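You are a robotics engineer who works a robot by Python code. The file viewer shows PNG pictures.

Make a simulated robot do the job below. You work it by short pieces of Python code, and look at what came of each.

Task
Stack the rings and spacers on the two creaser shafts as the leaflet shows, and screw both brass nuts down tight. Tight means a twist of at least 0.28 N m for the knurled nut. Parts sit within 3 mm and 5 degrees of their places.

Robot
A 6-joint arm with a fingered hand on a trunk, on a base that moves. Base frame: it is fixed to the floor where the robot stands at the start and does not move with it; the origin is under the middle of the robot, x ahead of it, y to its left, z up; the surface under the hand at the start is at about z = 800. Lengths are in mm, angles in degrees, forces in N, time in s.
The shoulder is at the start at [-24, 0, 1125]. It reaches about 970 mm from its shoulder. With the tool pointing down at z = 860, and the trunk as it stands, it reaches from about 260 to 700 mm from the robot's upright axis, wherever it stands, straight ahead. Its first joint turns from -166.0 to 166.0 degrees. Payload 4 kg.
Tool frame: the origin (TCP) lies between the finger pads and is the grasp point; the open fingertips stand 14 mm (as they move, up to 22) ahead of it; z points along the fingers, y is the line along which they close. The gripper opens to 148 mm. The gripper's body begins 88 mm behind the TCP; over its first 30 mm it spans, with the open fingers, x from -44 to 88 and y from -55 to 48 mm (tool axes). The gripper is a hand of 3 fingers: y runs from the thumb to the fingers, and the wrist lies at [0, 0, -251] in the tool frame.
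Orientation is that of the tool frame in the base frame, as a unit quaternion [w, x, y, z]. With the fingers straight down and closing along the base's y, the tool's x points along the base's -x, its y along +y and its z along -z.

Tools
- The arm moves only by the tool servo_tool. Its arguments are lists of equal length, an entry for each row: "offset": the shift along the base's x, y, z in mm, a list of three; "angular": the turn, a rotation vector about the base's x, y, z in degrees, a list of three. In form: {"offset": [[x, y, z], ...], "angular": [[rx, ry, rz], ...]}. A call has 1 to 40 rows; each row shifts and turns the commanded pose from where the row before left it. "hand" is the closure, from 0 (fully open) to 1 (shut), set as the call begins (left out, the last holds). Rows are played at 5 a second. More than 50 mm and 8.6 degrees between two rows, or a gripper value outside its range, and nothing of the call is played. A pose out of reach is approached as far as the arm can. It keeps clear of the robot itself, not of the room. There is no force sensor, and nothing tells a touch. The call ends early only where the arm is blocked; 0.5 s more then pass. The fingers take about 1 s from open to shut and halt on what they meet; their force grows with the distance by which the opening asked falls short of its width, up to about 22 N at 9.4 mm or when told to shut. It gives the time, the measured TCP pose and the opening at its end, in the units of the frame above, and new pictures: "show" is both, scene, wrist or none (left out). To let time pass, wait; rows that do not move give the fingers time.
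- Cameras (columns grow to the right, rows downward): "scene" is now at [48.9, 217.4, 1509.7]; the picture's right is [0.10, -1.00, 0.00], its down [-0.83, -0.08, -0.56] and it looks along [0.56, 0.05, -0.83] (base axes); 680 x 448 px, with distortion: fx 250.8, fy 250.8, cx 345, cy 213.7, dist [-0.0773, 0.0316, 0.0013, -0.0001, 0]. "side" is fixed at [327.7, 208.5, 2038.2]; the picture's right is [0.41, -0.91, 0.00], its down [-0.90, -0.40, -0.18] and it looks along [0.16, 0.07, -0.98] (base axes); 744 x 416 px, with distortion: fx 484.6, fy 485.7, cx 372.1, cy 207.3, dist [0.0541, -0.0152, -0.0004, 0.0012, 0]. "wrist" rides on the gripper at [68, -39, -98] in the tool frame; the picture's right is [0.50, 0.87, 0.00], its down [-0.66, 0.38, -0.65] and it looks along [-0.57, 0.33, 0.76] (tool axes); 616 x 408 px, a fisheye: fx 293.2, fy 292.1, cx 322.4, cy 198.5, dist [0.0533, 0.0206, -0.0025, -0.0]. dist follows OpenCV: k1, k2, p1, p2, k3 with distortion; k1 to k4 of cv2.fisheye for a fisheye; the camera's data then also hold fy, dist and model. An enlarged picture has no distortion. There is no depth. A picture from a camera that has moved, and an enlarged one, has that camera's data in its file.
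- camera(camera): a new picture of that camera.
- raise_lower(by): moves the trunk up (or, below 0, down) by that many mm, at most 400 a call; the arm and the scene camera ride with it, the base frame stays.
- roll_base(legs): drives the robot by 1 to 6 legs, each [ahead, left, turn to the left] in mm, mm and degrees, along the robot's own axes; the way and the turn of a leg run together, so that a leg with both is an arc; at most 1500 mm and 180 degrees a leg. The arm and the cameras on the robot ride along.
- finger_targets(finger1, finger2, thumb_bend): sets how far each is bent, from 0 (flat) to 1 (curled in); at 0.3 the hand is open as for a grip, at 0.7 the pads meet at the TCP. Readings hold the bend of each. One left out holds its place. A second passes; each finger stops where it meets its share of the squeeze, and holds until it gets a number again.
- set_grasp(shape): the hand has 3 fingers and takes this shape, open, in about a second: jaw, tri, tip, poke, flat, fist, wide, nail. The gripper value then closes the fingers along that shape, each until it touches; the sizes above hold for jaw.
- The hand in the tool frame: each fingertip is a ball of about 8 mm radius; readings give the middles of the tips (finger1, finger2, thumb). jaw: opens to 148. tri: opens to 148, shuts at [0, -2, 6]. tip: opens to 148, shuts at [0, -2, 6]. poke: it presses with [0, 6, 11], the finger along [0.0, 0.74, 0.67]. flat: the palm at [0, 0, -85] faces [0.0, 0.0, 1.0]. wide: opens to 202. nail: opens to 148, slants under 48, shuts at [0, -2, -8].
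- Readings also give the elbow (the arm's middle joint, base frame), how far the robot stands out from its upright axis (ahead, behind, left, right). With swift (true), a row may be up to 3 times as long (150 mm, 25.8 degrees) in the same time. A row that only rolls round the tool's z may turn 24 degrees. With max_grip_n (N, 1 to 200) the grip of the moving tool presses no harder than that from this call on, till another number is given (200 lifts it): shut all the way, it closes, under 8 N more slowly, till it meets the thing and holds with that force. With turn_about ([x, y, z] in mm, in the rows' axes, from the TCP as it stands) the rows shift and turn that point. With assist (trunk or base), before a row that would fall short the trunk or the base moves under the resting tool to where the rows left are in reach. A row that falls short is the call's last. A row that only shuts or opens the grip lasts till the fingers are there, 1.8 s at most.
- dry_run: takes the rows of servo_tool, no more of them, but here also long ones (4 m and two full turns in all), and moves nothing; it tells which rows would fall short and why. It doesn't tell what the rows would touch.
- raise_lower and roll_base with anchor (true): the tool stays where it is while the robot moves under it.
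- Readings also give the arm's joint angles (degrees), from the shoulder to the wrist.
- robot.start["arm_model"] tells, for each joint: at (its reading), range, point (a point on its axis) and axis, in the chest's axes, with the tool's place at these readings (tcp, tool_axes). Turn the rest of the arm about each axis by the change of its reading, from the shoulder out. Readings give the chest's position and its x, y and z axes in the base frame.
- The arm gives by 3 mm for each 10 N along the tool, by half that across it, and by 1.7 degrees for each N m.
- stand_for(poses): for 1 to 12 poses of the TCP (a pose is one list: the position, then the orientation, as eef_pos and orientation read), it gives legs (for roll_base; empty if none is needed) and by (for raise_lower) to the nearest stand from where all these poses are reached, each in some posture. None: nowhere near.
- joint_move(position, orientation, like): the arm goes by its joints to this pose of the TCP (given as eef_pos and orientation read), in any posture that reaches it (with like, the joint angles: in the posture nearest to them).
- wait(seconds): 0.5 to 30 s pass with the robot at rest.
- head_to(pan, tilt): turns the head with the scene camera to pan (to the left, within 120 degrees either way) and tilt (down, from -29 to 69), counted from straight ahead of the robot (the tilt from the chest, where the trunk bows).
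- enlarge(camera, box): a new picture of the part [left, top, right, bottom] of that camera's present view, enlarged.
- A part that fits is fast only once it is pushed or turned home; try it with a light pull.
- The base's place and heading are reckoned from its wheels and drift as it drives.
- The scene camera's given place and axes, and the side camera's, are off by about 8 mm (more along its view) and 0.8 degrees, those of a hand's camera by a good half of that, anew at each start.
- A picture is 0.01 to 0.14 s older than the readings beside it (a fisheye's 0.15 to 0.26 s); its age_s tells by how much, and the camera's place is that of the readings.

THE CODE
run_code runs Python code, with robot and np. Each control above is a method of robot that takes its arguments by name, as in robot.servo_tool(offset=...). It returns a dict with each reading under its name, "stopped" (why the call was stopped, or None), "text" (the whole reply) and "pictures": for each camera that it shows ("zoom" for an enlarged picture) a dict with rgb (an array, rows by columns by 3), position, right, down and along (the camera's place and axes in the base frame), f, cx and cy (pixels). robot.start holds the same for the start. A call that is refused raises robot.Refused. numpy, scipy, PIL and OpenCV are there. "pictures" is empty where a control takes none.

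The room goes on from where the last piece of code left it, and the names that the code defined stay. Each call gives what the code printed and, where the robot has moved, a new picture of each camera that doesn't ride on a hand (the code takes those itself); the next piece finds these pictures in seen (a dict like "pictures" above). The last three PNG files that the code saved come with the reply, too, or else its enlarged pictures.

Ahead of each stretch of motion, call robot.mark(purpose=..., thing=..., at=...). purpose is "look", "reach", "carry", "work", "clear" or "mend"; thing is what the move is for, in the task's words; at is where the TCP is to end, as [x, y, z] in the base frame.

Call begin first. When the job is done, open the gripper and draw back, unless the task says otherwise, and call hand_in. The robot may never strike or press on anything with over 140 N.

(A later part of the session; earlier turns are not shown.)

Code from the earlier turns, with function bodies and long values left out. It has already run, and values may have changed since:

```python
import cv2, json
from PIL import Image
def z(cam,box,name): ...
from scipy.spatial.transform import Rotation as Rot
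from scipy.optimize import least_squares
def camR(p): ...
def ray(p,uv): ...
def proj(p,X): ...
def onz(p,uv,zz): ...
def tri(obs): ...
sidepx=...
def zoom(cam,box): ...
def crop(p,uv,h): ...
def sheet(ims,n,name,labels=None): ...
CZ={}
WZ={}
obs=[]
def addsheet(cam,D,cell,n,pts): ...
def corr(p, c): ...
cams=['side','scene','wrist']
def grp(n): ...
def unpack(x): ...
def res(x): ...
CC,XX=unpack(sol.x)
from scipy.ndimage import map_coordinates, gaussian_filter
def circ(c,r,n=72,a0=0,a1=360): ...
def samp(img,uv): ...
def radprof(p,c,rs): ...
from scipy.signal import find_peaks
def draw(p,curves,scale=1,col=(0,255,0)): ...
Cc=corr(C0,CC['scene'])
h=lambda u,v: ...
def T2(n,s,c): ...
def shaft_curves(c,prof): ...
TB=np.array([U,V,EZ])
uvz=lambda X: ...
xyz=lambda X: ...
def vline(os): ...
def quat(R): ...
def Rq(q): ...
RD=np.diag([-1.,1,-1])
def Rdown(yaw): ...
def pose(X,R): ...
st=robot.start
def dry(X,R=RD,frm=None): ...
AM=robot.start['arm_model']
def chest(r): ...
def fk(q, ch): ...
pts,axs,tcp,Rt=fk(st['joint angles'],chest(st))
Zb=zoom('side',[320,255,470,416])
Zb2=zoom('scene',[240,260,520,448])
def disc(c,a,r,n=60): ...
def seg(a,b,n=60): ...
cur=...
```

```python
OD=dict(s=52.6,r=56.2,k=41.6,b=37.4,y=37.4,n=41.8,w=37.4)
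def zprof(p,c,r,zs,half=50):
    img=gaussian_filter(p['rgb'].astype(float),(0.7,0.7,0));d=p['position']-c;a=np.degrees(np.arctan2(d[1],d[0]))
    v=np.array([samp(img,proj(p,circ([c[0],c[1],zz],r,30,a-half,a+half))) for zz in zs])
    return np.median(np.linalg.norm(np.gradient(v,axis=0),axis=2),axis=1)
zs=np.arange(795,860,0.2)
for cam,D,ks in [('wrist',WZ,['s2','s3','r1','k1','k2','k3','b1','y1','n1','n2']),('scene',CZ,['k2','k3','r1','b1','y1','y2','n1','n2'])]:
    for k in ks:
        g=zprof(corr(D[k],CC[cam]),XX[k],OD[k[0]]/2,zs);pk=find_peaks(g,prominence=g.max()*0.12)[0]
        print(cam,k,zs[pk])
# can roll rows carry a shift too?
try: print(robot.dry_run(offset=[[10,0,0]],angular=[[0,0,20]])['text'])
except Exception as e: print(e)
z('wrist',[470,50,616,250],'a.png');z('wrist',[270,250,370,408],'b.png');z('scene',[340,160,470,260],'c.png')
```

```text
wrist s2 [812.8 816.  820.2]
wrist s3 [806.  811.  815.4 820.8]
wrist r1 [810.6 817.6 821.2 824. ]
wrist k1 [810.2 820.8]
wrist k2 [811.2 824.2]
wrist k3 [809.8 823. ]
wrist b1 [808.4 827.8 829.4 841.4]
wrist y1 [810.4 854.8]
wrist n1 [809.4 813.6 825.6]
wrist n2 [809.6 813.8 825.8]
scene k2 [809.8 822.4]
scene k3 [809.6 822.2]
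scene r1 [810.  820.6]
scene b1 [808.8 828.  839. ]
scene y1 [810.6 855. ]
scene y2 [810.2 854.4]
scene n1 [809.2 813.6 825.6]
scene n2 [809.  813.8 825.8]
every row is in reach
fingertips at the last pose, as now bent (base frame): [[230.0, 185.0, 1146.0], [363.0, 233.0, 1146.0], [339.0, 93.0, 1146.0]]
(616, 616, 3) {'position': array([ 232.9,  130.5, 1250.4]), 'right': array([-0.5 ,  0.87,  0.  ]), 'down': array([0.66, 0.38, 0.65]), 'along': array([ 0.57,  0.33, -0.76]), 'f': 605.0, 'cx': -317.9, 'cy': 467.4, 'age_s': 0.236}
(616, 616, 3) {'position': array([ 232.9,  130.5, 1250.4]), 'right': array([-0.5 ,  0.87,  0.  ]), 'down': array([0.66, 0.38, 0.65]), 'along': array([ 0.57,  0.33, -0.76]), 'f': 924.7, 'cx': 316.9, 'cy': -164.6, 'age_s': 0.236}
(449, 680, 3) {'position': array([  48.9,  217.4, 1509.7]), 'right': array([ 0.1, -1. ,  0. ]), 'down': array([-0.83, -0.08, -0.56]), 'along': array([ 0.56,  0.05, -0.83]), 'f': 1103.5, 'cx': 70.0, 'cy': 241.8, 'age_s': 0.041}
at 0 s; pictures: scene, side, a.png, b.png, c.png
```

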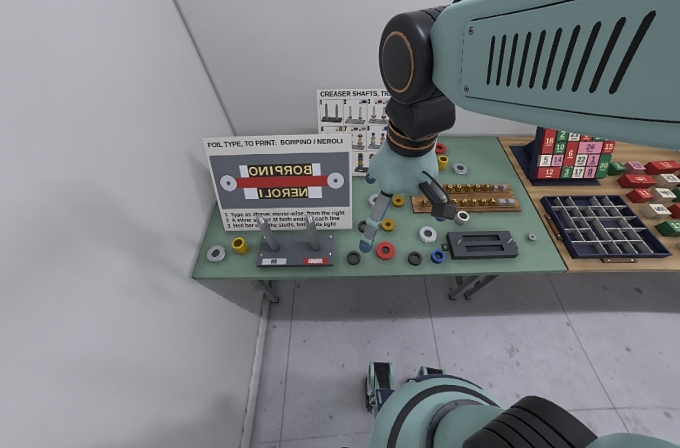

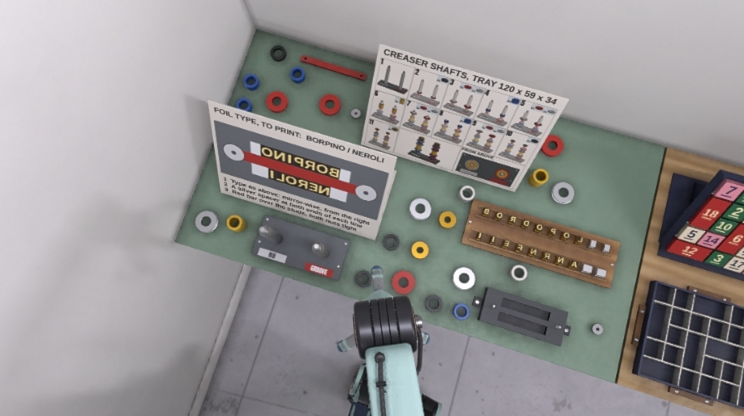

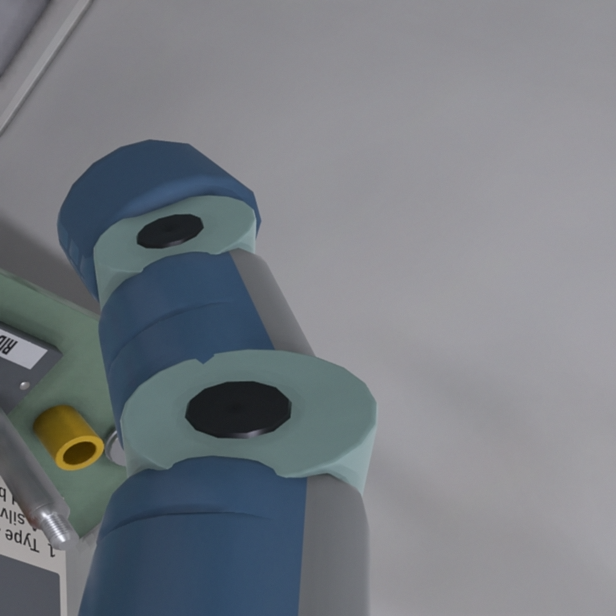

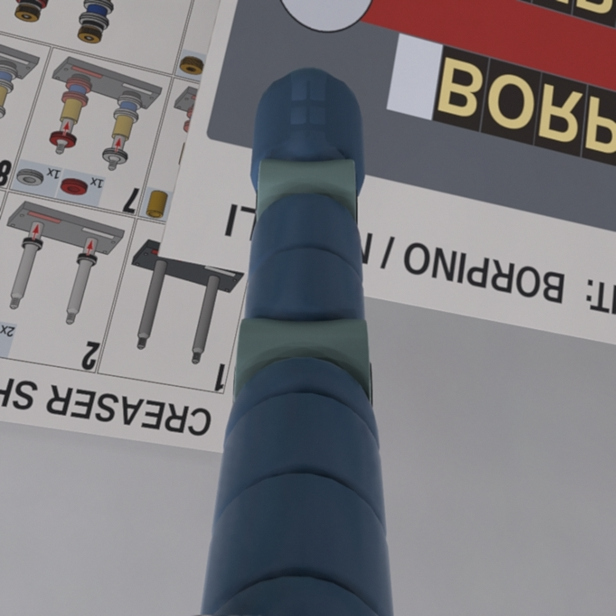

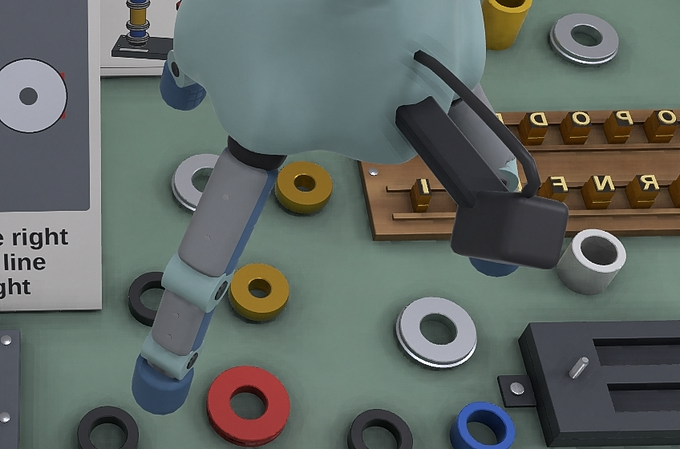

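```python
# world = table frame (u ahead, v left); OD0 = odometry->world correction (du,dv,dz,dtheta)
ODO=np.zeros(4)
def Rz(a): return Rot.from_euler('z',a,degrees=True).as_matrix()
def b2w(X): return Rz(ODO[3])@TB@np.asarray(X,float)+ODO[:3]
def w2b(X): return (Rz(ODO[3])@TB).T@(np.asarray(X,float)-ODO[:3])
def Rw(s):
    t=np.radians([-s[5],s[4],0.]);return Rot.from_rotvec(t).as_matrix()@Rz(s[3]-210)@RD
def Rb(s): return (Rz(ODO[3])@TB).T@Rw(s)
def S(x,y,zz,phi,tu=0,tv=0): return np.array([x,y,zz,phi,tu,tv],float)
CMD=dict(X=np.array(st['eef_pos'],float),R=Rq(st['orientation']),s=S(*b2w(st['eef_pos']),203.1))
LAST=st;LOG=[]
def plan(s0,wps,vs=None,rad=40,acc=16,vmax=46):
    P=[s0]+[np.array(w,float) for w in wps];vs=vs or [vmax]*len(wps)
    Wt=np.array([1,1,1,0,0,0.]);dist=lambda d:max(np.linalg.norm(d[:3]),np.linalg.norm(d[3:])*46/8.2)
    rads=rad if hasattr(rad,'__len__') else [rad]*len(wps)
    pts=[P[0]];vl=[vs[0]]
    for i in range(1,len(P)):
        a,b=P[i-1],P[i];L=dist(b-a)
        if i<len(P)-1:
            c=P[i+1];L2=dist(c-b);r=min(rads[i-1],L*(1 if i==1 else .5)*.98,L2*(1 if i==len(P)-2 else .5)*.98)
            p0=b+(a-b)*r/max(L,1e-9);p2=b+(c-b)*r/max(L2,1e-9)
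        else: p0=b
        q=pts[-1];n=max(1,int(dist(p0-q)/0.5))
        for t in np.linspace(0,1,n+1)[1:]: pts.append(q+(p0-q)*t);vl.append(vs[i-1])
        if i<len(P)-1:
            n=max(2,int(2*r/0.5))
            for t in np.linspace(0,1,n+1)[1:]: pts.append((1-t)**2*p0+2*t*(1-t)*b+t*t*p2);vl.append(min(vs[i-1]*(1-t)+vs[i]*t,max(8,np.sqrt(r*22))))
    pts=np.array(pts);ds=np.array([dist(d) for d in np.diff(pts,axis=0)])+1e-9;v=np.array(vl,float);v[0]=v[-1]=min(3,vs[-1])
    for i in range(1,len(v)): v[i]=min(v[i],np.sqrt(v[i-1]**2+2*acc*ds[i-1]))
    for i in range(len(v)-2,-1,-1): v[i]=min(v[i],np.sqrt(v[i+1]**2+2*acc*ds[i]))
    T=np.r_[0,np.cumsum(2*ds/(v[1:]+v[:-1]))];n=max(1,int(np.ceil(T[-1])))
    return np.array([[np.interp(t,T,pts[:,j]) for j in range(6)] for t in np.linspace(0,T[-1],n+1)[1:]])
def rows(ss):
    X,R=CMD['X'],CMD['R'];o=[];a=[]
    for s in ss:
        X2,R2=w2b(s[:3]),Rb(s);o.append([float(v) for v in X2-X]);a.append([float(v) for v in np.degrees(Rot.from_matrix(R2@R.T).as_rotvec())]);X,R=X2,R2
    return o,a
def meas(r=None):
    r=r or LAST;X=b2w(r['eef_pos']);R=Rz(ODO[3])@TB@Rq(r['orientation']);up=-R[:,2]
    tu,tv=np.degrees(np.arcsin(up[0])),np.degrees(np.arcsin(up[1]));R0=Rot.from_rotvec(np.radians([-tv,tu,0])).as_matrix().T@R@RD
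    phi=np.degrees(np.arctan2(R0[1,0],R0[0,0]))+210;phi=(phi-CMD['s'][3]+180)%360-180+CMD['s'][3]
    return np.r_[X,phi,tu,tv]
def rep(r):
    print('t',r['t'],'stop',r['stopped'],'| at',meas(r).round(1),'err',(meas(r)-CMD['s']).round(1),'w',r['gripper_width'],'q',r['joint angles'],'chest',r['chest position'])
def play(ss,**kw):
    global LAST
    ss=list(ss)
    while ss:
        cur,ss=ss[:40],ss[40:];o,a=rows(cur)
        r=robot.servo_tool(offset=o,angular=a,**kw);LAST=r;LOG.append(r)
        CMD.update(X=w2b(cur[-1][:3]),R=Rb(cur[-1]),s=np.array(cur[-1]))
        if r['stopped']: rep(r);print(r['text']);raise RuntimeError('stopped')
    rep(r);return r
def go(wps,vs=None,rad=40,acc=16,**kw): return play(plan(CMD['s'],wps,vs,rad,acc),**kw)
def hold(n=1,**kw): return play([CMD['s']]*n,**kw)
def mark(purpose,thing,s): robot.mark(purpose=purpose,thing=thing,at=[float(round(v,1)) for v in w2b(s[:3])])
PW={k:uvz(v) for k,v in XX.items()}
k=PW['k2'];mark('reach','black spacer',S(k[0],k[1],832,203))
r=go([S(k[0],k[1],1000,203),S(k[0],k[1],900,203)],hand=0.57,show='wrist')
print(r['text'])
W1=r['pictures']['wrist'];Image.fromarray(W1['rgb']).resize((1232,816),Image.LANCZOS).save('a.png')
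```

```text
t 2.5 stop None | at [378.5 189.3 899.3 203.1  -0.   -0. ] err [-3.4 -0.  -0.7  0.1 -0.  -0. ] w 63.9 q [-32.2, 25.3, 0.0, 116.5, -7.6, 32.0, -51.5] chest [-54.1, 0.3, 1129.6]
t: 2.5
eef_pos: [352.6, 234.0, 899.3]
orientation: [0.0, -0.001, 1.0, 0.0]
gripper_width: 63.9
shape: jaw
bend: [0.53, 0.53, 0.53]
fingertips: [[34.2, 19.5, 6.1], [-33.9, 20.2, 5.4], [-0.4, -38.6, 6.2]]
joint angles: [-32.2, 25.3, 0.0, 116.5, -7.6, 32.0, -51.5]
elbow: [182.2, 104.2, 1424.6]
joints allow a turn about the tool's z of: [220.0, -120.0]
trunk travel left (down, up): [-275.0, 42.0]
robot x, y, heading: [-3.1, -0.2, -0.0]
stands out: [422.0, 278.0, 334.0, 260.0]
chest position: [-54.1, 0.3, 1129.6]
chest axes: [[0.9912, 0.0, -0.1321], [0.0, 1.0, 0.0001], [0.1321, -0.0001, 0.9912]]
head pan, tilt: [5.5, 56.0]
at 2 s; pictures: scene, side, a.png
```

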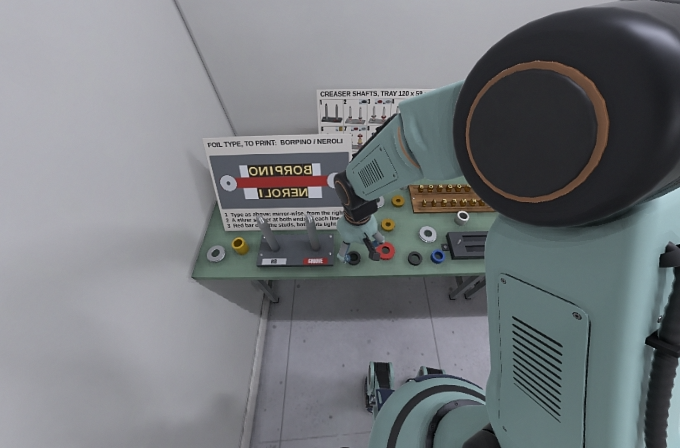

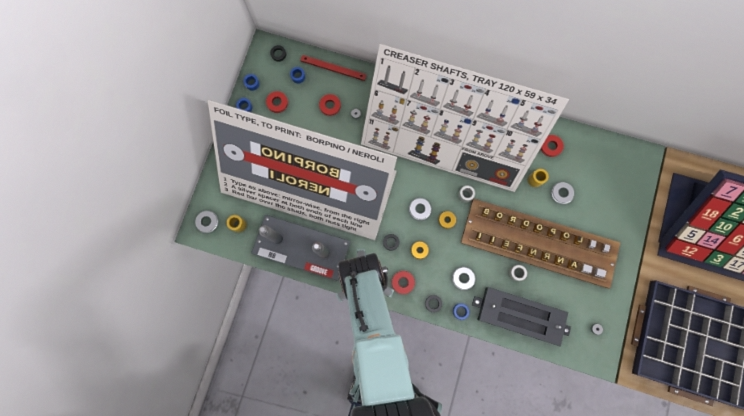

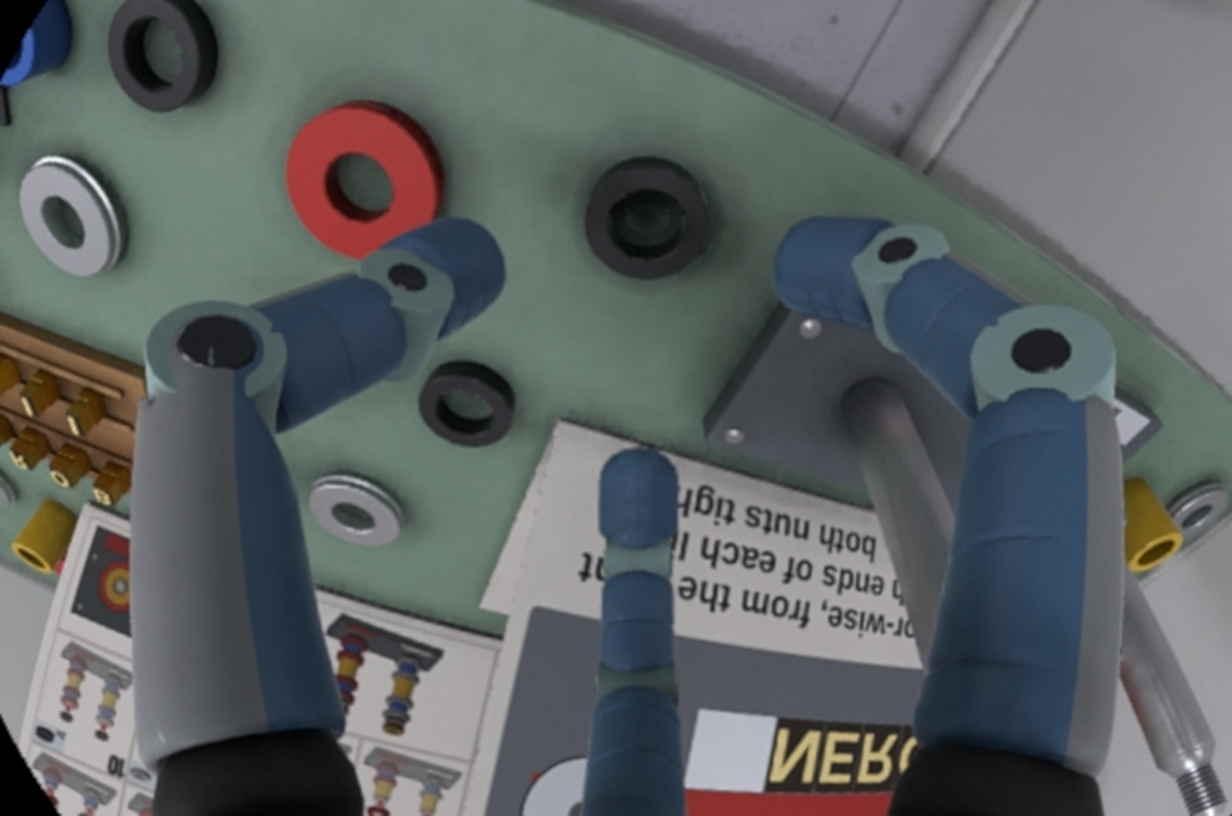

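```python
from scipy.optimize import minimize
HT=dict(s=10.3,r=10.3,k=10.3,b=18.5,y=44.8,n=15.5,w=31);ID=dict(s=26,r=26,k=26,b=26,y=26,n=17,w=26)
def towor(p):
    q=dict(p);M=Rz(ODO[3])@TB;q['position']=b2w(p['position'])
    for k in('right','down','along'): q[k]=M@np.array(p[k])
    return q
def edges(t,c,cam,Rr=np.eye(3),od=None):
    # model edges (points, outward direction) of a ring with top centre c
    ro,ri,H=(od or OD[t])/2,ID[t]/2,HT[t];d=Rr.T@(cam-c);a=np.degrees(np.arctan2(d[1],d[0]));E=[]
    def add(r,dz,a0,a1,n):
        P=circ([0,0,dz],r,n,a0,a1);N=P*[1,1,0]/r;E.append((P@Rr.T,N@Rr.T))
    add(ro,0,0,360,72);add(ri,0,0,360,48)
    if t in'kbyrw' and np.hypot(d[0],d[1])>ro*1.5: add(ro,-H,a-60,a+60,20)
    return np.vstack([e[0] for e in E]),np.vstack([e[1] for e in E])
def fitring(p,t,c0,rng=6,Rr=np.eye(3),free='xy'):
    c0=np.array(c0,float);P,N=edges(t,c0,p['position'],Rr)
    pxmm=np.linalg.norm(np.diff(proj(p,[c0,c0+camR(p)[0]]),axis=0))
    def mk(sig):
        img=gaussian_filter(np.sqrt(p['rgb'].astype(float)+4)*16,(sig*pxmm,sig*pxmm,0));gy,gx=np.gradient(img,axis=(0,1));gx*=pxmm*sig;gy*=pxmm*sig
        uv=proj(p,P+c0);tg=proj(p,P+c0+np.cross(Rr[:,2],N)*.1)-uv;n=np.c_[tg[:,1],-tg[:,0]];n/=np.linalg.norm(n,axis=1)[:,None]
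        def f(d):
            uv=proj(p,P+c0+np.r_[d,np.zeros(3-len(d))]);g=samp(gx,uv)*n[:,:1]+samp(gy,uv)*n[:,1:]
            return -np.mean(np.log1p(np.linalg.norm(g,axis=1)/3))
        return f
    f=mk(0.6);g=np.arange(-rng,rng+.01,0.75);sc=[(f(np.array([a,b])),a,b) for a in g for b in g];d=np.array(min(sc)[1:])
    if free=='xyz': d=np.r_[d,0]
    for sig in(0.6,0.25):
        f=mk(sig);o=minimize(f,d,method='Nelder-Mead',options=dict(xatol=.02,fatol=1e-5,initial_simplex=np.vstack([d,d+np.eye(len(d))*.5])));d=o.x
    return c0+np.r_[d,np.zeros(3-len(d))],-o.fun
def zoomat(cam,pic,X,half):
    # pic: world-frame present picture of that camera
    X=np.asarray(X,float);R=camR(pic);uv=proj(pic,[X+half*(a*R[0]+b*R[1]) for a in(-1,1) for b in(-1,1)])
    H,W=pic['rgb'].shape[:2];lo=np.maximum(uv.min(0),0);hi=np.minimum(uv.max(0),[W,H])
    return towor(zoom(cam,[lo[0],lo[1],hi[0],hi[1]]))
def showfit(p,t,c,Rr=np.eye(3),h=None):
    P,N=edges(t,c,p['position'],Rr);im=np.ascontiguousarray(p['rgb'].copy())
    for u,v in proj(p,P+c): cv2.circle(im,(int(round(u*16)),int(round(v*16))),16,(0,255,0),-1,cv2.LINE_AA,4)
    return im
# rebuild observations in the world frame with edge fits
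OB=[];ims=[]
for cam,p,n,uv in obs:
    pw=towor(p)
    if n in sidepx:
        pc=corr(pw,CC[cam]);c,sc=fitring(pc,n[0],onz(pc,uv,PW[n][2])[0],1.5);uv2=proj(pc,c)[0]
        if np.linalg.norm(uv2-uv)>2.5: print('moved',cam,n,uv2-uv)
        uv=uv2
    OB.append((cam,pw,n,uv,0))
Ww=corr(towor(W1),CC['wrist'])
for n in ['k2','k1','r1','k3','s3','s2']:
    p=zoomat('wrist',Ww,PW[n]-[0,0,4],40);pc=corr(p,CC['wrist']);c,sc=fitring(pc,n[0],PW[n],8);print(n,c-PW[n],sc)
    OB.append(('wrist',p,n,proj(pc,c)[0],1));ims.append(cv2.resize(showfit(pc,n[0],c),(400,400)))
sheet(ims,3,'a.png')
# knuckle in the tool frame
Xt,Rt=np.array(r['eef_pos']),Rq(r['orientation'])
for uv,ang,side in [((215,342),-90,1),((1042,350),30,-1),((407,277),-90,1),((897,250),30,-1)]:
    d=Rt.T@ray(W1,h(*uv))[0];o=Rt.T@(W1['position']-Xt);e=np.array([np.cos(np.radians(ang)),np.sin(np.radians(ang)),0]);n=np.cross([0,0,1],e)*side
    X=o+d*(9-n@o)/(n@d);print('joint r,z',X@e,X[2])
```

```text
moved wrist k2 [-0.25  3.17]
k2 [-2.1   0.76  0.  ] 1.225147246747591
k1 [-3.97  1.13  0.  ] 1.4859575172113633
r1 [-2.38  2.69  0.  ] 1.3711551866579246
k3 [-2.33  4.85  0.  ] 1.1691026036086372
s3 [-4.49  4.97  0.  ] 1.6205663388660463
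s2 [-5.32  1.42  0.  ] 1.7104930534253835
joint r,z 69.95646115145604 -44.66321046561269
joint r,z 64.84594209657074 -43.757066822719544
joint r,z 52.07677215050812 -14.075018846229128
joint r,z 56.33221478101421 -8.284235488354526
at 2 s; pictures: a.png
```

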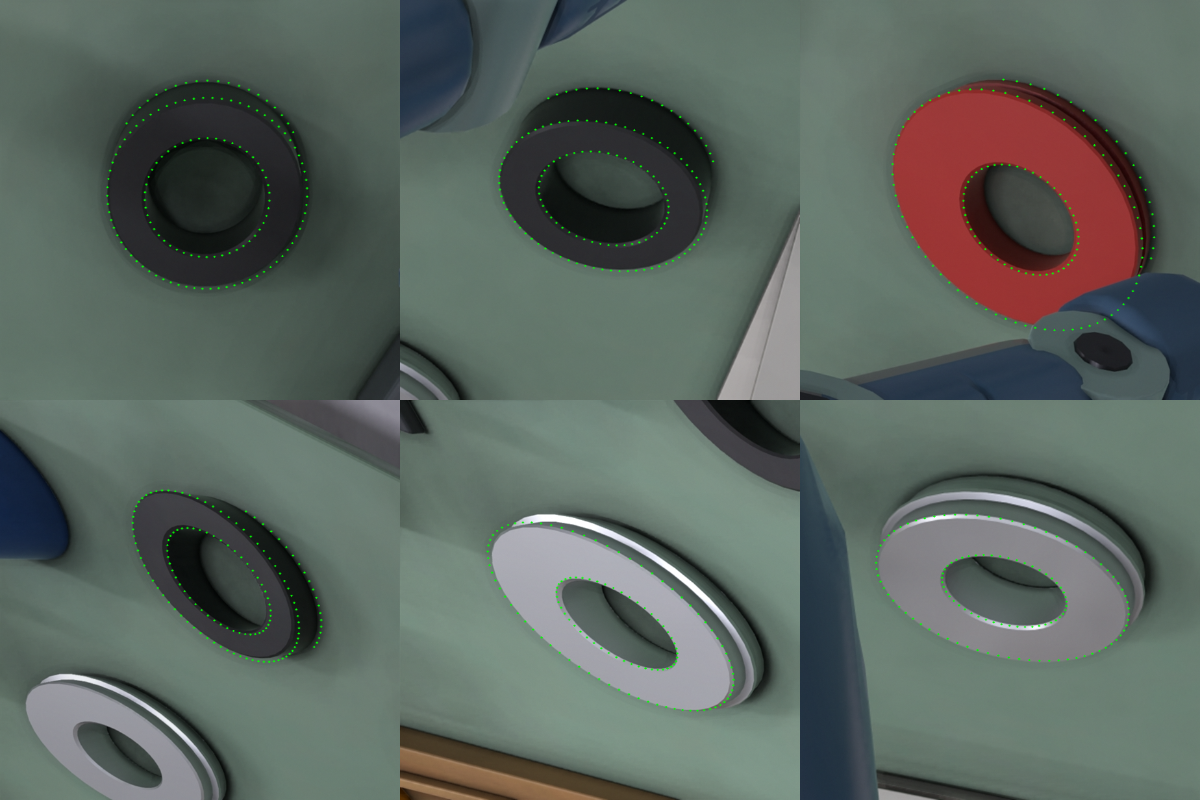

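```python
def spot(p,uv0,rad):
    # centre of a bright rivet
    im=p['rgb'].astype(float).mean(2);u,v=np.array(uv0,float)
    for it in range(5):
        yy,xx=np.mgrid[:im.shape[0],:im.shape[1]];m=(xx-u)**2+(yy-v)**2<rad**2;bg=np.median(im[((xx-u)**2+(yy-v)**2<(1.4*rad)**2)&~m]);w=m*(im>bg+12)
        u,v=(xx*w).sum()/w.sum(),(yy*w).sum()/w.sum()
    return np.array([u,v])
ims=[]
for n,uv in [('rC',(735,436)),('rD',(810,327))]:
    X=onz(Ww,h(*uv),826)[0];p=zoomat('wrist',Ww,X,20);pc=corr(p,CC['wrist']);c=spot(p,proj(pc,X)[0],70)
    OB.append(('wrist',p,n,c,1));im=p['rgb'].copy();cv2.circle(im,tuple(int(v) for v in c),3,(255,0,0),-1);ims.append(im)
sheet(ims,2,'a.png')
def bundle(OB):
    global CC,PW,VC
    names=sorted({o[2] for o in OB});groups=sorted({grp(n) for n in names});views=sorted({o[4] for o in OB if o[0]=='wrist'})
    ng,nv=len(groups),len(views)
    rays=[(o[0],o[2],o[4],np.array(o[1]['position']),camR(o[1]),camR(o[1])@ray(o[1],o[3])[0]) for o in OB]
    def unp(x):
        cc={c:x[6*i:6*i+6] for i,c in enumerate(cams)};zz=dict(zip(groups,x[18:18+ng]));o=18+ng
        vc={v:x[o+6*i:o+6*i+6] for i,v in enumerate(views)};o+=6*nv
        return cc,vc,{n:np.r_[x[o+2*i:o+2*i+2],zz[grp(n)]] for i,n in enumerate(names)}
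    def res(x):
        cc,vc,X=unp(x);r=[];Rc={}
        for cam,n,v,pos,R,d in rays:
            c=cc[cam]+(vc[v] if cam=='wrist' else 0)
            if (cam,v) not in Rc: Rc[cam,v]=Rot.from_rotvec(np.radians(c[3:])).as_matrix()
            Y=R@(X[n]-pos)-c[:3];e=np.cross(Rc[cam,v]@d,Y);r.append(e/(0.25+np.linalg.norm(Y)*0.0002))
        for c in cams: r.append(cc[c]/(np.array([5,5,8,.5,.5,.5])*(0.55 if c=='wrist' else 1)))
        for v in views: r.append(vc[v]/np.array([.5,.5,.5,.08,.08,.08]))
        return np.concatenate(r)
    x0=np.r_[np.concatenate([CC[c] for c in cams]),[np.mean([PW[n][2] for n in names if grp(n)==g]) for g in groups],np.zeros(6*nv),np.concatenate([PW[n][:2] for n in names])]
    sol=least_squares(res,x0,loss='soft_l1');CC,VC,X=unp(sol.x);PW.update(X)
    cov=np.linalg.inv(sol.jac.T@sol.jac);sd=np.sqrt(np.diag(cov))
    print('rms',np.sqrt(np.mean(sol.fun**2)),CC['wrist'],'sd',sd[12:18],{g:round(float(v),1) for g,v in zip(groups,sol.x[18:18+ng])},'sdz',sd[18:18+ng].max());print({k:v.round(2) for k,v in VC.items()})
bundle(OB)
for n in['k2','k1','r1','RIB','GRV']: print(n,PW[n])
```

```text
rms 0.48442308065193707 [ 0.37 -0.12  2.42  0.25 -0.27 -0.1 ] sd [2.5  2.46 4.33 0.14 0.2  0.2 ] {'L': 817.8, 'R': 817.9, 'T': 993.2, 'b': 820.3, 'k': 812.0, 'n': 817.1, 'r': 812.0, 's': 812.4, 'w': 833.0, 'y': 846.8} sdz 4.3153804582325535
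{0: array([ 0.22, -0.2 ,  0.06, -0.01, -0.05,  0.03]), 1: array([-0.2 ,  0.2 , -0.03,  0.02,  0.02, -0.05])}
k2 [381.86 190.69 812.02]
k1 [491.58 150.83 812.02]
r1 [403.69  92.36 812.05]
RIB [413.68 430.15 993.23]
GRV [413.94 305.06 993.23]
at 2 s; pictures: a.png
```

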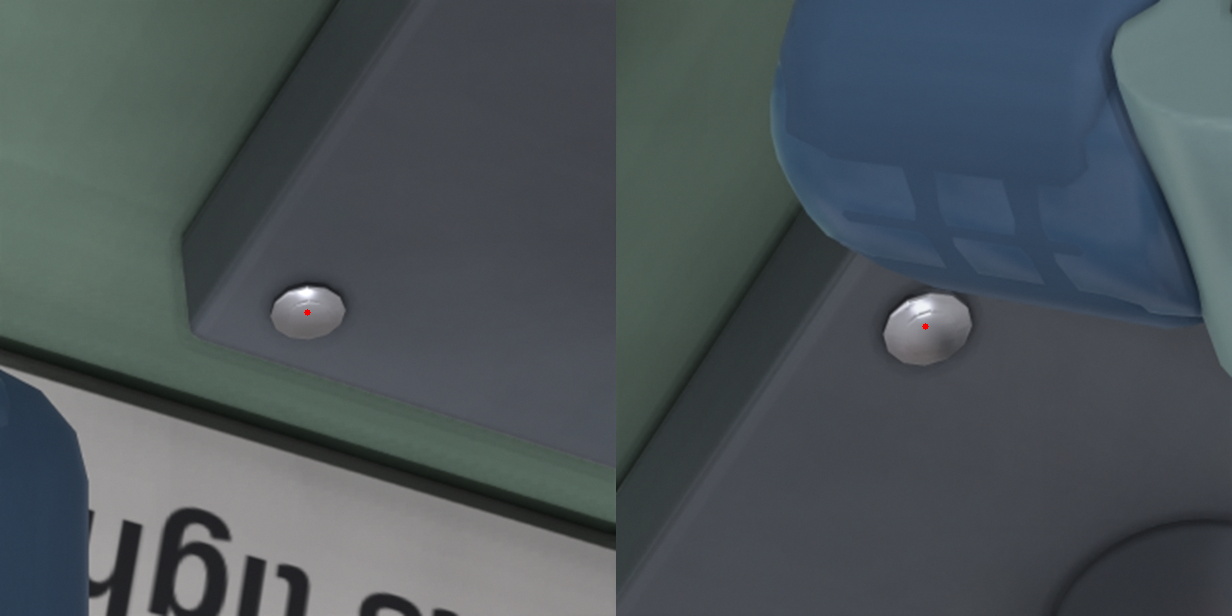

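```python
def sync(g=1.0):
    CMD['X']=CMD['X']+g*(np.array(LAST['eef_pos'])-CMD['X'])
sync()
k=PW['k2'];mark('reach','black spacer',S(k[0],k[1],817,203))
r=go([S(k[0],k[1],845,203),S(k[0],k[1],821,203)],vs=[40,14],show='wrist')
W2=r['pictures']['wrist'];Image.fromarray(W2['rgb']).resize((1232,816),Image.LANCZOS).save('a.png')
print(r['fingertips'])
Ww=corr(towor(W2),CC['wrist']);p=zoomat('wrist',Ww,PW['k2'],50);pc=corr(p,CC['wrist'])
OD=dict(s=53.2,r=56.6,k=42,b=37.8,y=37.8,n=42.2,w=37.8);HT.update(k=10.8,r=10.8,s=10.8)
c,sc=fitring(pc,'k',PW['k2'],3,free='xyz');print(c,sc)
Image.fromarray(showfit(pc,'k',c)).save('b.png')
z('scene',[325,225,385,275],'c.png')
```

```text
t 3.9 stop None | at [385.8 189.1 822.9 203.1  -0.4  -0.2] err [ 4.  -1.6  1.9  0.1 -0.4 -0.2] w 64.8 q [-31.2, 35.7, 0.0, 115.0, -10.2, 22.8, -49.6] chest [-54.4, 0.2, 1129.7]
[[34.2, 19.5, 6.1], [-34.2, 20.2, 4.0], [-0.4, -38.6, 6.2]]
[383.92 186.17 815.36] 0.3421213922153295
(449, 680, 3) {'position': array([  48.4,  217.1, 1509.9]), 'right': array([ 0.1, -1. , -0. ]), 'down': array([-0.82, -0.08, -0.56]), 'along': array([ 0.56,  0.05, -0.83]), 'f': 2237.7, 'cx': 250.2, 'cy': -101.2, 'age_s': 0.02}
at 4 s; pictures: scene, side, a.png, b.png, c.png
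```

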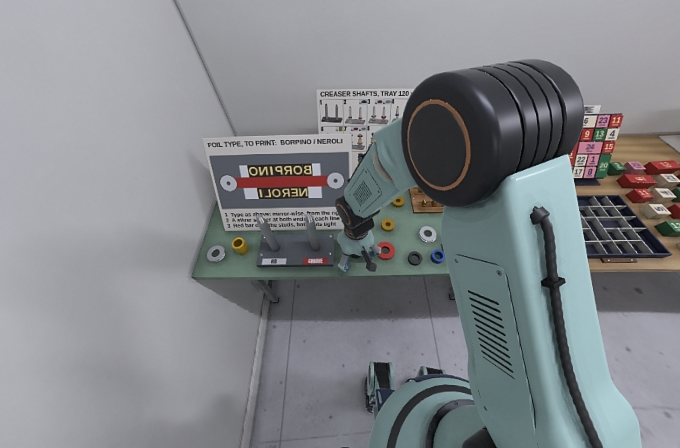

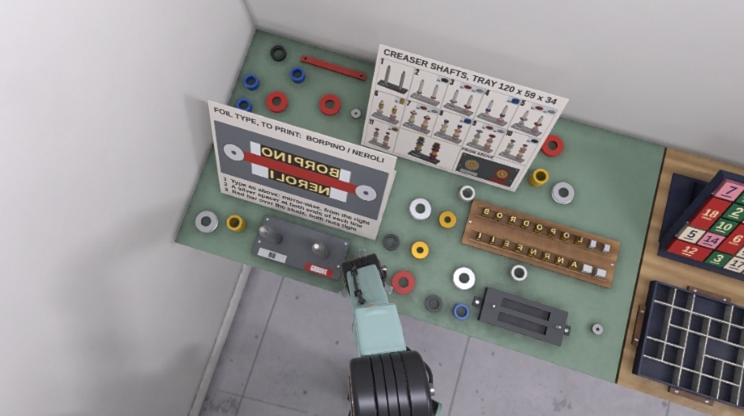

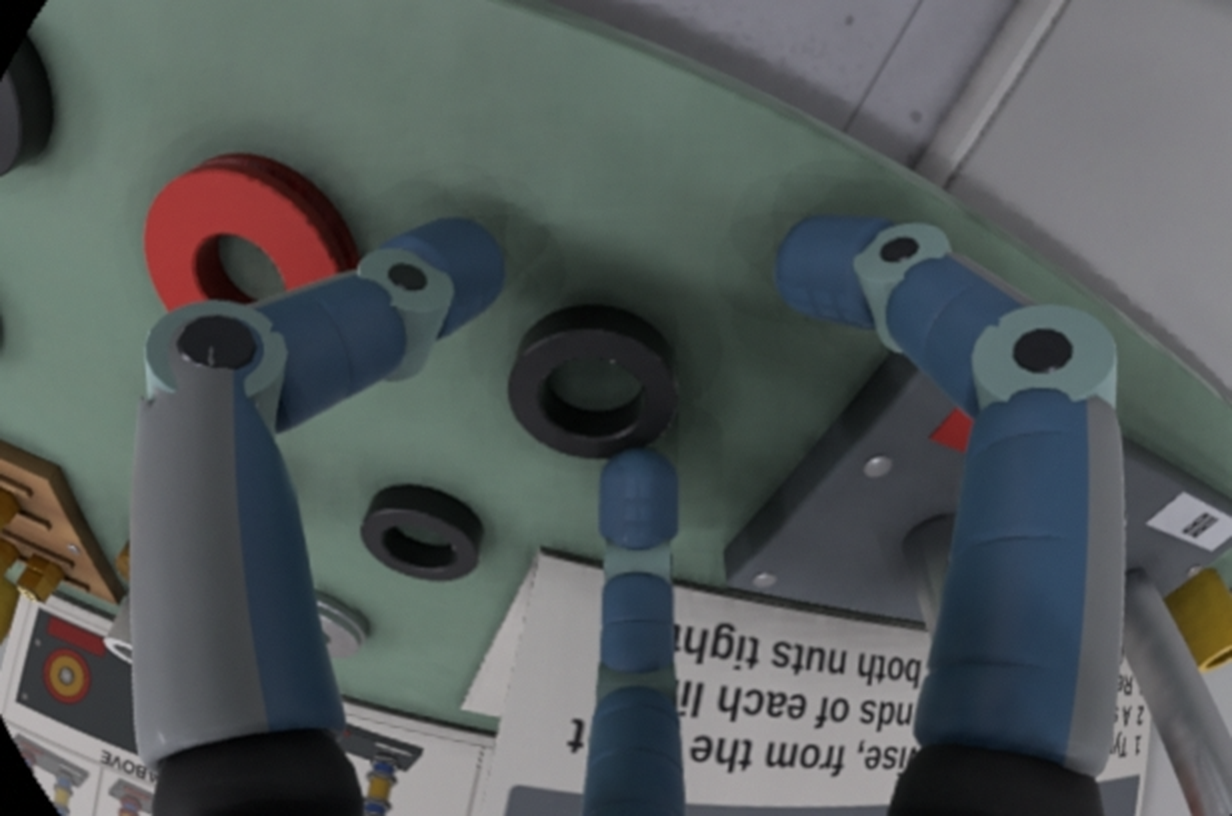

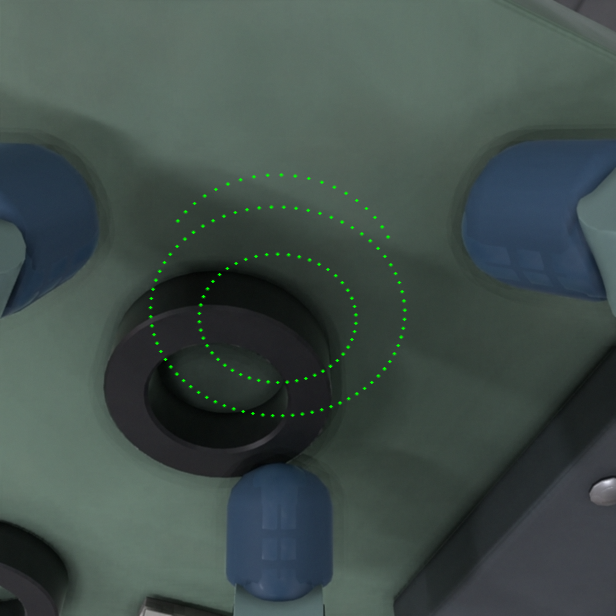

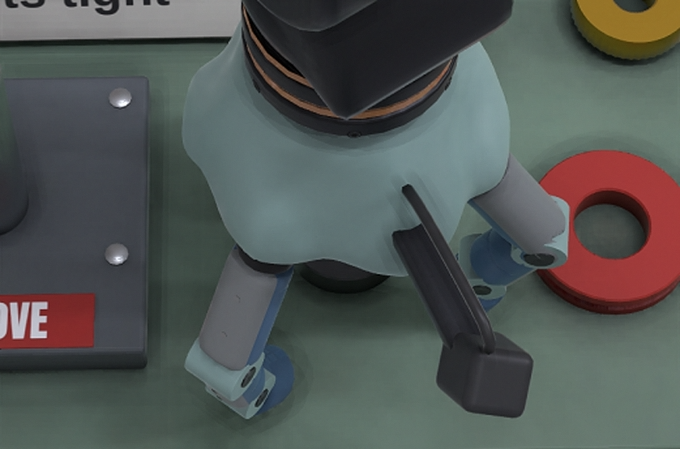

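```python
print(r['text'])
Wn=towor(robot.camera(camera='wrist')['pictures']['wrist']);print(Wn['position'],towor(W2)['position'],W2['age_s'])
Ww=corr(Wn,CC['wrist'])
cur=[circ(PW[n],OD[n[0]]/2,150) for n in['k1','k2','r1','s2','s3','y1']]+[circ(PW[n],4,30) for n in('rC','rD','rB')]
Image.fromarray(draw(Ww,cur,2)).save('a.png')
Cn=corr(towor(seen['scene']),CC['scene'])
p=corr(zoomat('scene',Cn,PW['k2'],120),CC['scene']);Image.fromarray(draw(p,cur,2)).save('b.png')
```

```text
t: 3.9
eef_pos: [359.9, 234.7, 822.9]
orientation: [0.003, -0.001, 1.0, 0.002]
gripper_width: 64.8
shape: jaw
bend: [0.53, 0.53, 0.53]
fingertips: [[34.2, 19.5, 6.1], [-34.2, 20.2, 4.0], [-0.4, -38.6, 6.2]]
joint angles: [-31.2, 35.7, 0.0, 115.0, -10.2, 22.8, -49.6]
elbow: [223.2, 129.5, 1377.5]
joints allow a turn about the tool's z of: [220.0, -120.0]
trunk travel left (down, up): [-275.0, 42.0]
robot x, y, heading: [-3.1, -0.2, -0.0]
stands out: [429.0, 278.0, 334.0, 260.0]
chest position: [-54.4, 0.2, 1129.7]
chest axes: [[0.9913, 0.0, -0.1318], [0.0, 1.0, 0.0002], [0.1318, -0.0002, 0.9913]]
head pan, tilt: [5.5, 56.0]
[312.68 157.97 922.1 ] [312.68 157.97 922.1 ] 0.215
at 4 s; pictures: a.png, b.png
```

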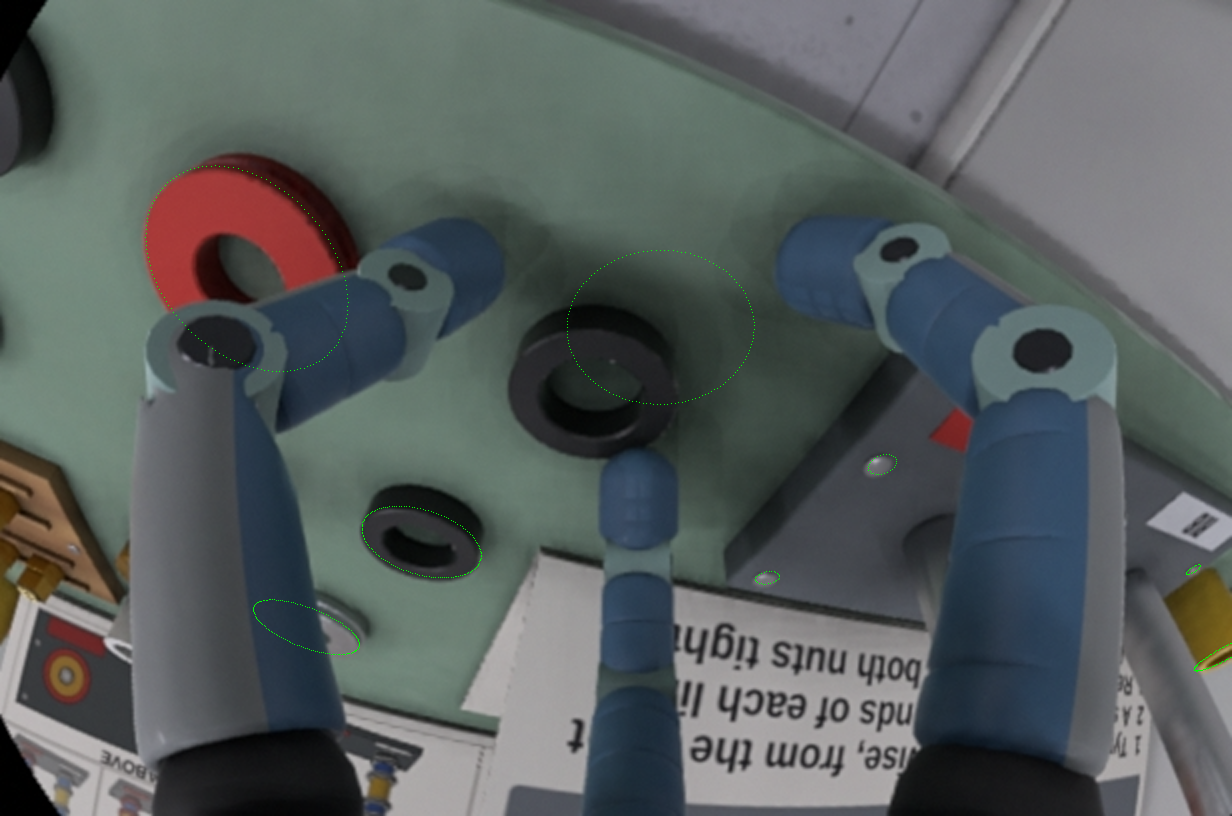

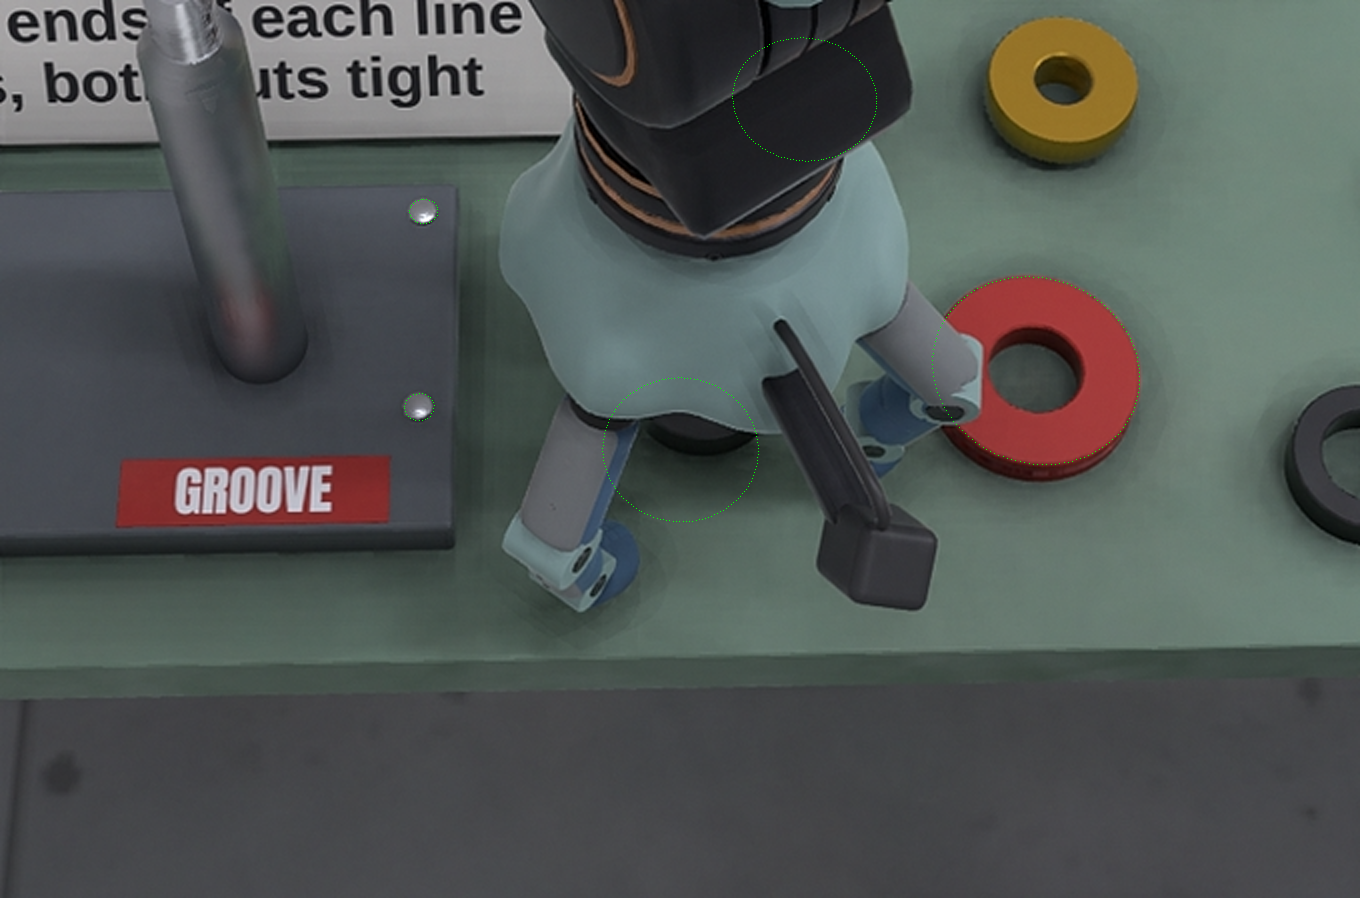

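```python
ss=plan(S(381.9,189.3,900,203),[S(k[0],k[1],845,203),S(k[0],k[1],821,203)],[40,14]);print(ss)
ss=plan(S(*b2w(st['eef_pos']),203.1),[S(381.9,189.3,1000,203),S(381.9,189.3,900,203)]);print(ss)
X=onz(Ww,h(593,391),812)[0];p=zoomat('wrist',Ww,X,45);pc=corr(p,CC['wrist'])
c,sc=fitring(pc,'k',X,3,free='xyz');print(c,sc,c-meas()[:3])
Image.fromarray(showfit(pc,'k',c)).save('a.png')
Image.fromarray(p['rgb']).save('b.png')
for rr in LOG: print(rr['eef_pos'],fk(rr['joint angles'],chest(rr))[2],rr['t'])
Sn=corr(towor(seen['side']),CC['side']);Image.fromarray(zoomat('side',Sn,X,120)['rgb']).save('c.png')
```

```text
[[381.89 189.53 890.91 203.     0.     0.  ]
 [381.88 190.06 869.92 203.     0.     0.  ]
 [381.86 190.48 849.51 203.     0.     0.  ]
 [381.86 190.67 830.09 203.     0.     0.  ]
 [381.86 190.69 821.   203.     0.     0.  ]]
[[ 324.19  135.98 1143.66  203.09    0.      0.  ]
 [ 333.05  144.17 1121.6   203.08    0.      0.  ]
 [ 347.03  157.08 1086.81  203.06    0.      0.  ]
 [ 361.9   170.83 1049.77  203.03    0.      0.  ]
 [ 372.32  180.45 1022.61  203.02    0.      0.  ]
 [ 378.95  186.58  995.55  203.      0.      0.  ]
 [ 381.78  189.19  967.29  203.      0.      0.  ]
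 [ 381.9   189.3   935.45  203.      0.      0.  ]
 [ 381.9   189.3   910.31  203.      0.      0.  ]
 [ 381.9   189.3   900.    203.      0.      0.  ]]
[406.25 183.39 812.52] 1.618020759081606 [ 20.43  -5.7  -10.38]
[352.6, 234.0, 899.3] [352.73 233.79 899.53] 2.5
[359.9, 234.7, 822.9] [359.49 234.93 823.28] 3.9
at 4 s; pictures: a.png, b.png, c.png
```

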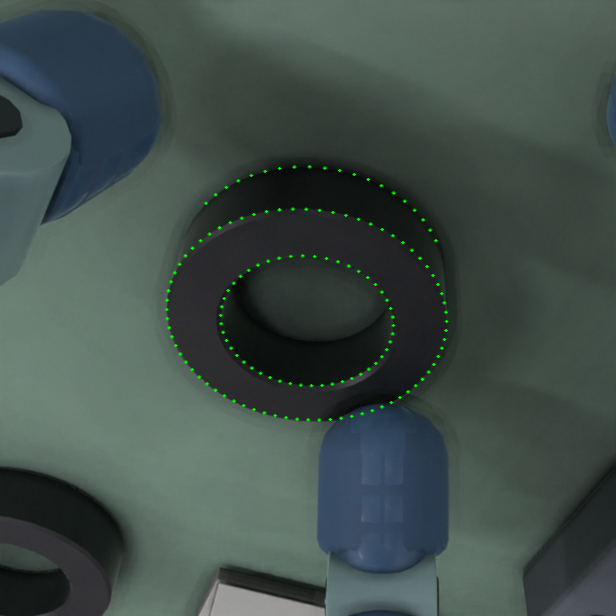

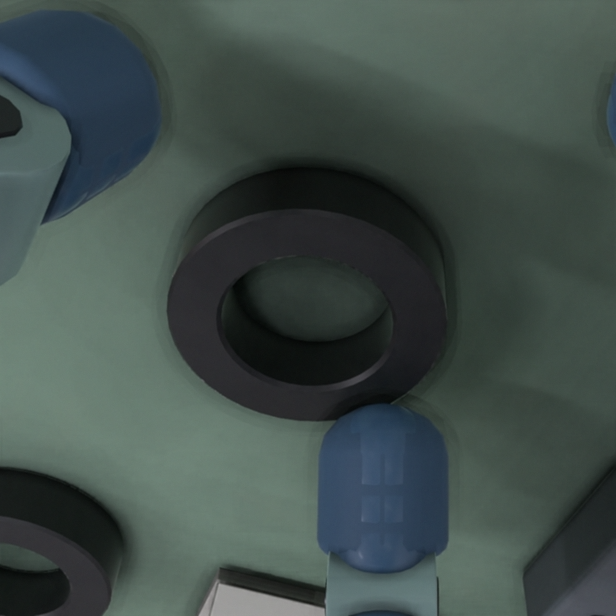

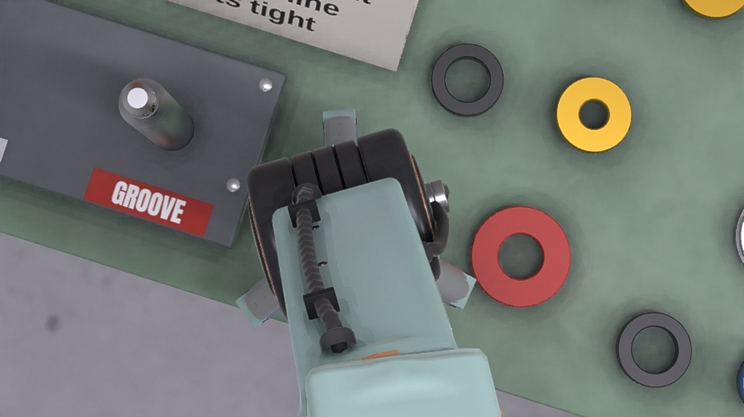

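```python
def cr(p,b,s=6): return cv2.resize(p['rgb'][b[1]:b[3],b[0]:b[2]],None,fx=s,fy=s,interpolation=cv2.INTER_CUBIC)
sheet([cr(W1,(285,210,355,310)),cr(W2,(285,210,355,310)),cr(W1,(380,95,480,195)),cr(W2,(380,95,480,195))],2,'a.png')
for b in [(300,228,338,290),(395,110,470,160),(185,112,250,165),(480,150,560,300),(70,150,140,300)]:
    A=W1['rgb'][b[1]:b[3],b[0]:b[2]].mean(2).astype(np.float32);B=W2['rgb'][b[1]:b[3],b[0]:b[2]].mean(2).astype(np.float32)
    print(b,cv2.findTransformECC(A,B,np.eye(2,3,dtype=np.float32),cv2.MOTION_TRANSLATION)[1][:,2])
print(robot.start['text'])
```

```text
(300, 228, 338, 290) [-0.7  0.7]
(395, 110, 470, 160) [ 0.95 -0.31]
(185, 112, 250, 165) [0.16 0.17]
(480, 150, 560, 300) [ 0.64 -0.02]
(70, 150, 140, 300) [-0.21  0.39]
t: 0.0
eef_pos: [302.0, 170.7, 1152.7]
orientation: [0.0, -0.001, 1.0, 0.0]
gripper_width: 148.0
shape: jaw
bend: [0.3, 0.3, 0.3]
fingertips: [[71.4, 40.9, 7.0], [-70.4, 41.2, 5.8], [-0.2, -82.1, 6.2]]
joint angles: [-30.8, -7.4, 0.0, 113.3, -4.2, 67.6, -57.8]
elbow: [16.1, -5.3, 1497.6]
trunk travel left (down, up): [-275.0, 42.0]
robot x, y, heading: [-3.1, -0.2, -0.0]
stands out: [383.0, 278.0, 334.0, 260.0]
chest position: [-54.1, 0.4, 1129.6]
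chest axes: [[0.9912, 0.0, -0.1322], [0.0, 1.0, 0.0], [0.1322, 0.0, 0.9912]]
head pan, tilt: [5.5, 56.0]
at 4 s; pictures: a.png
```

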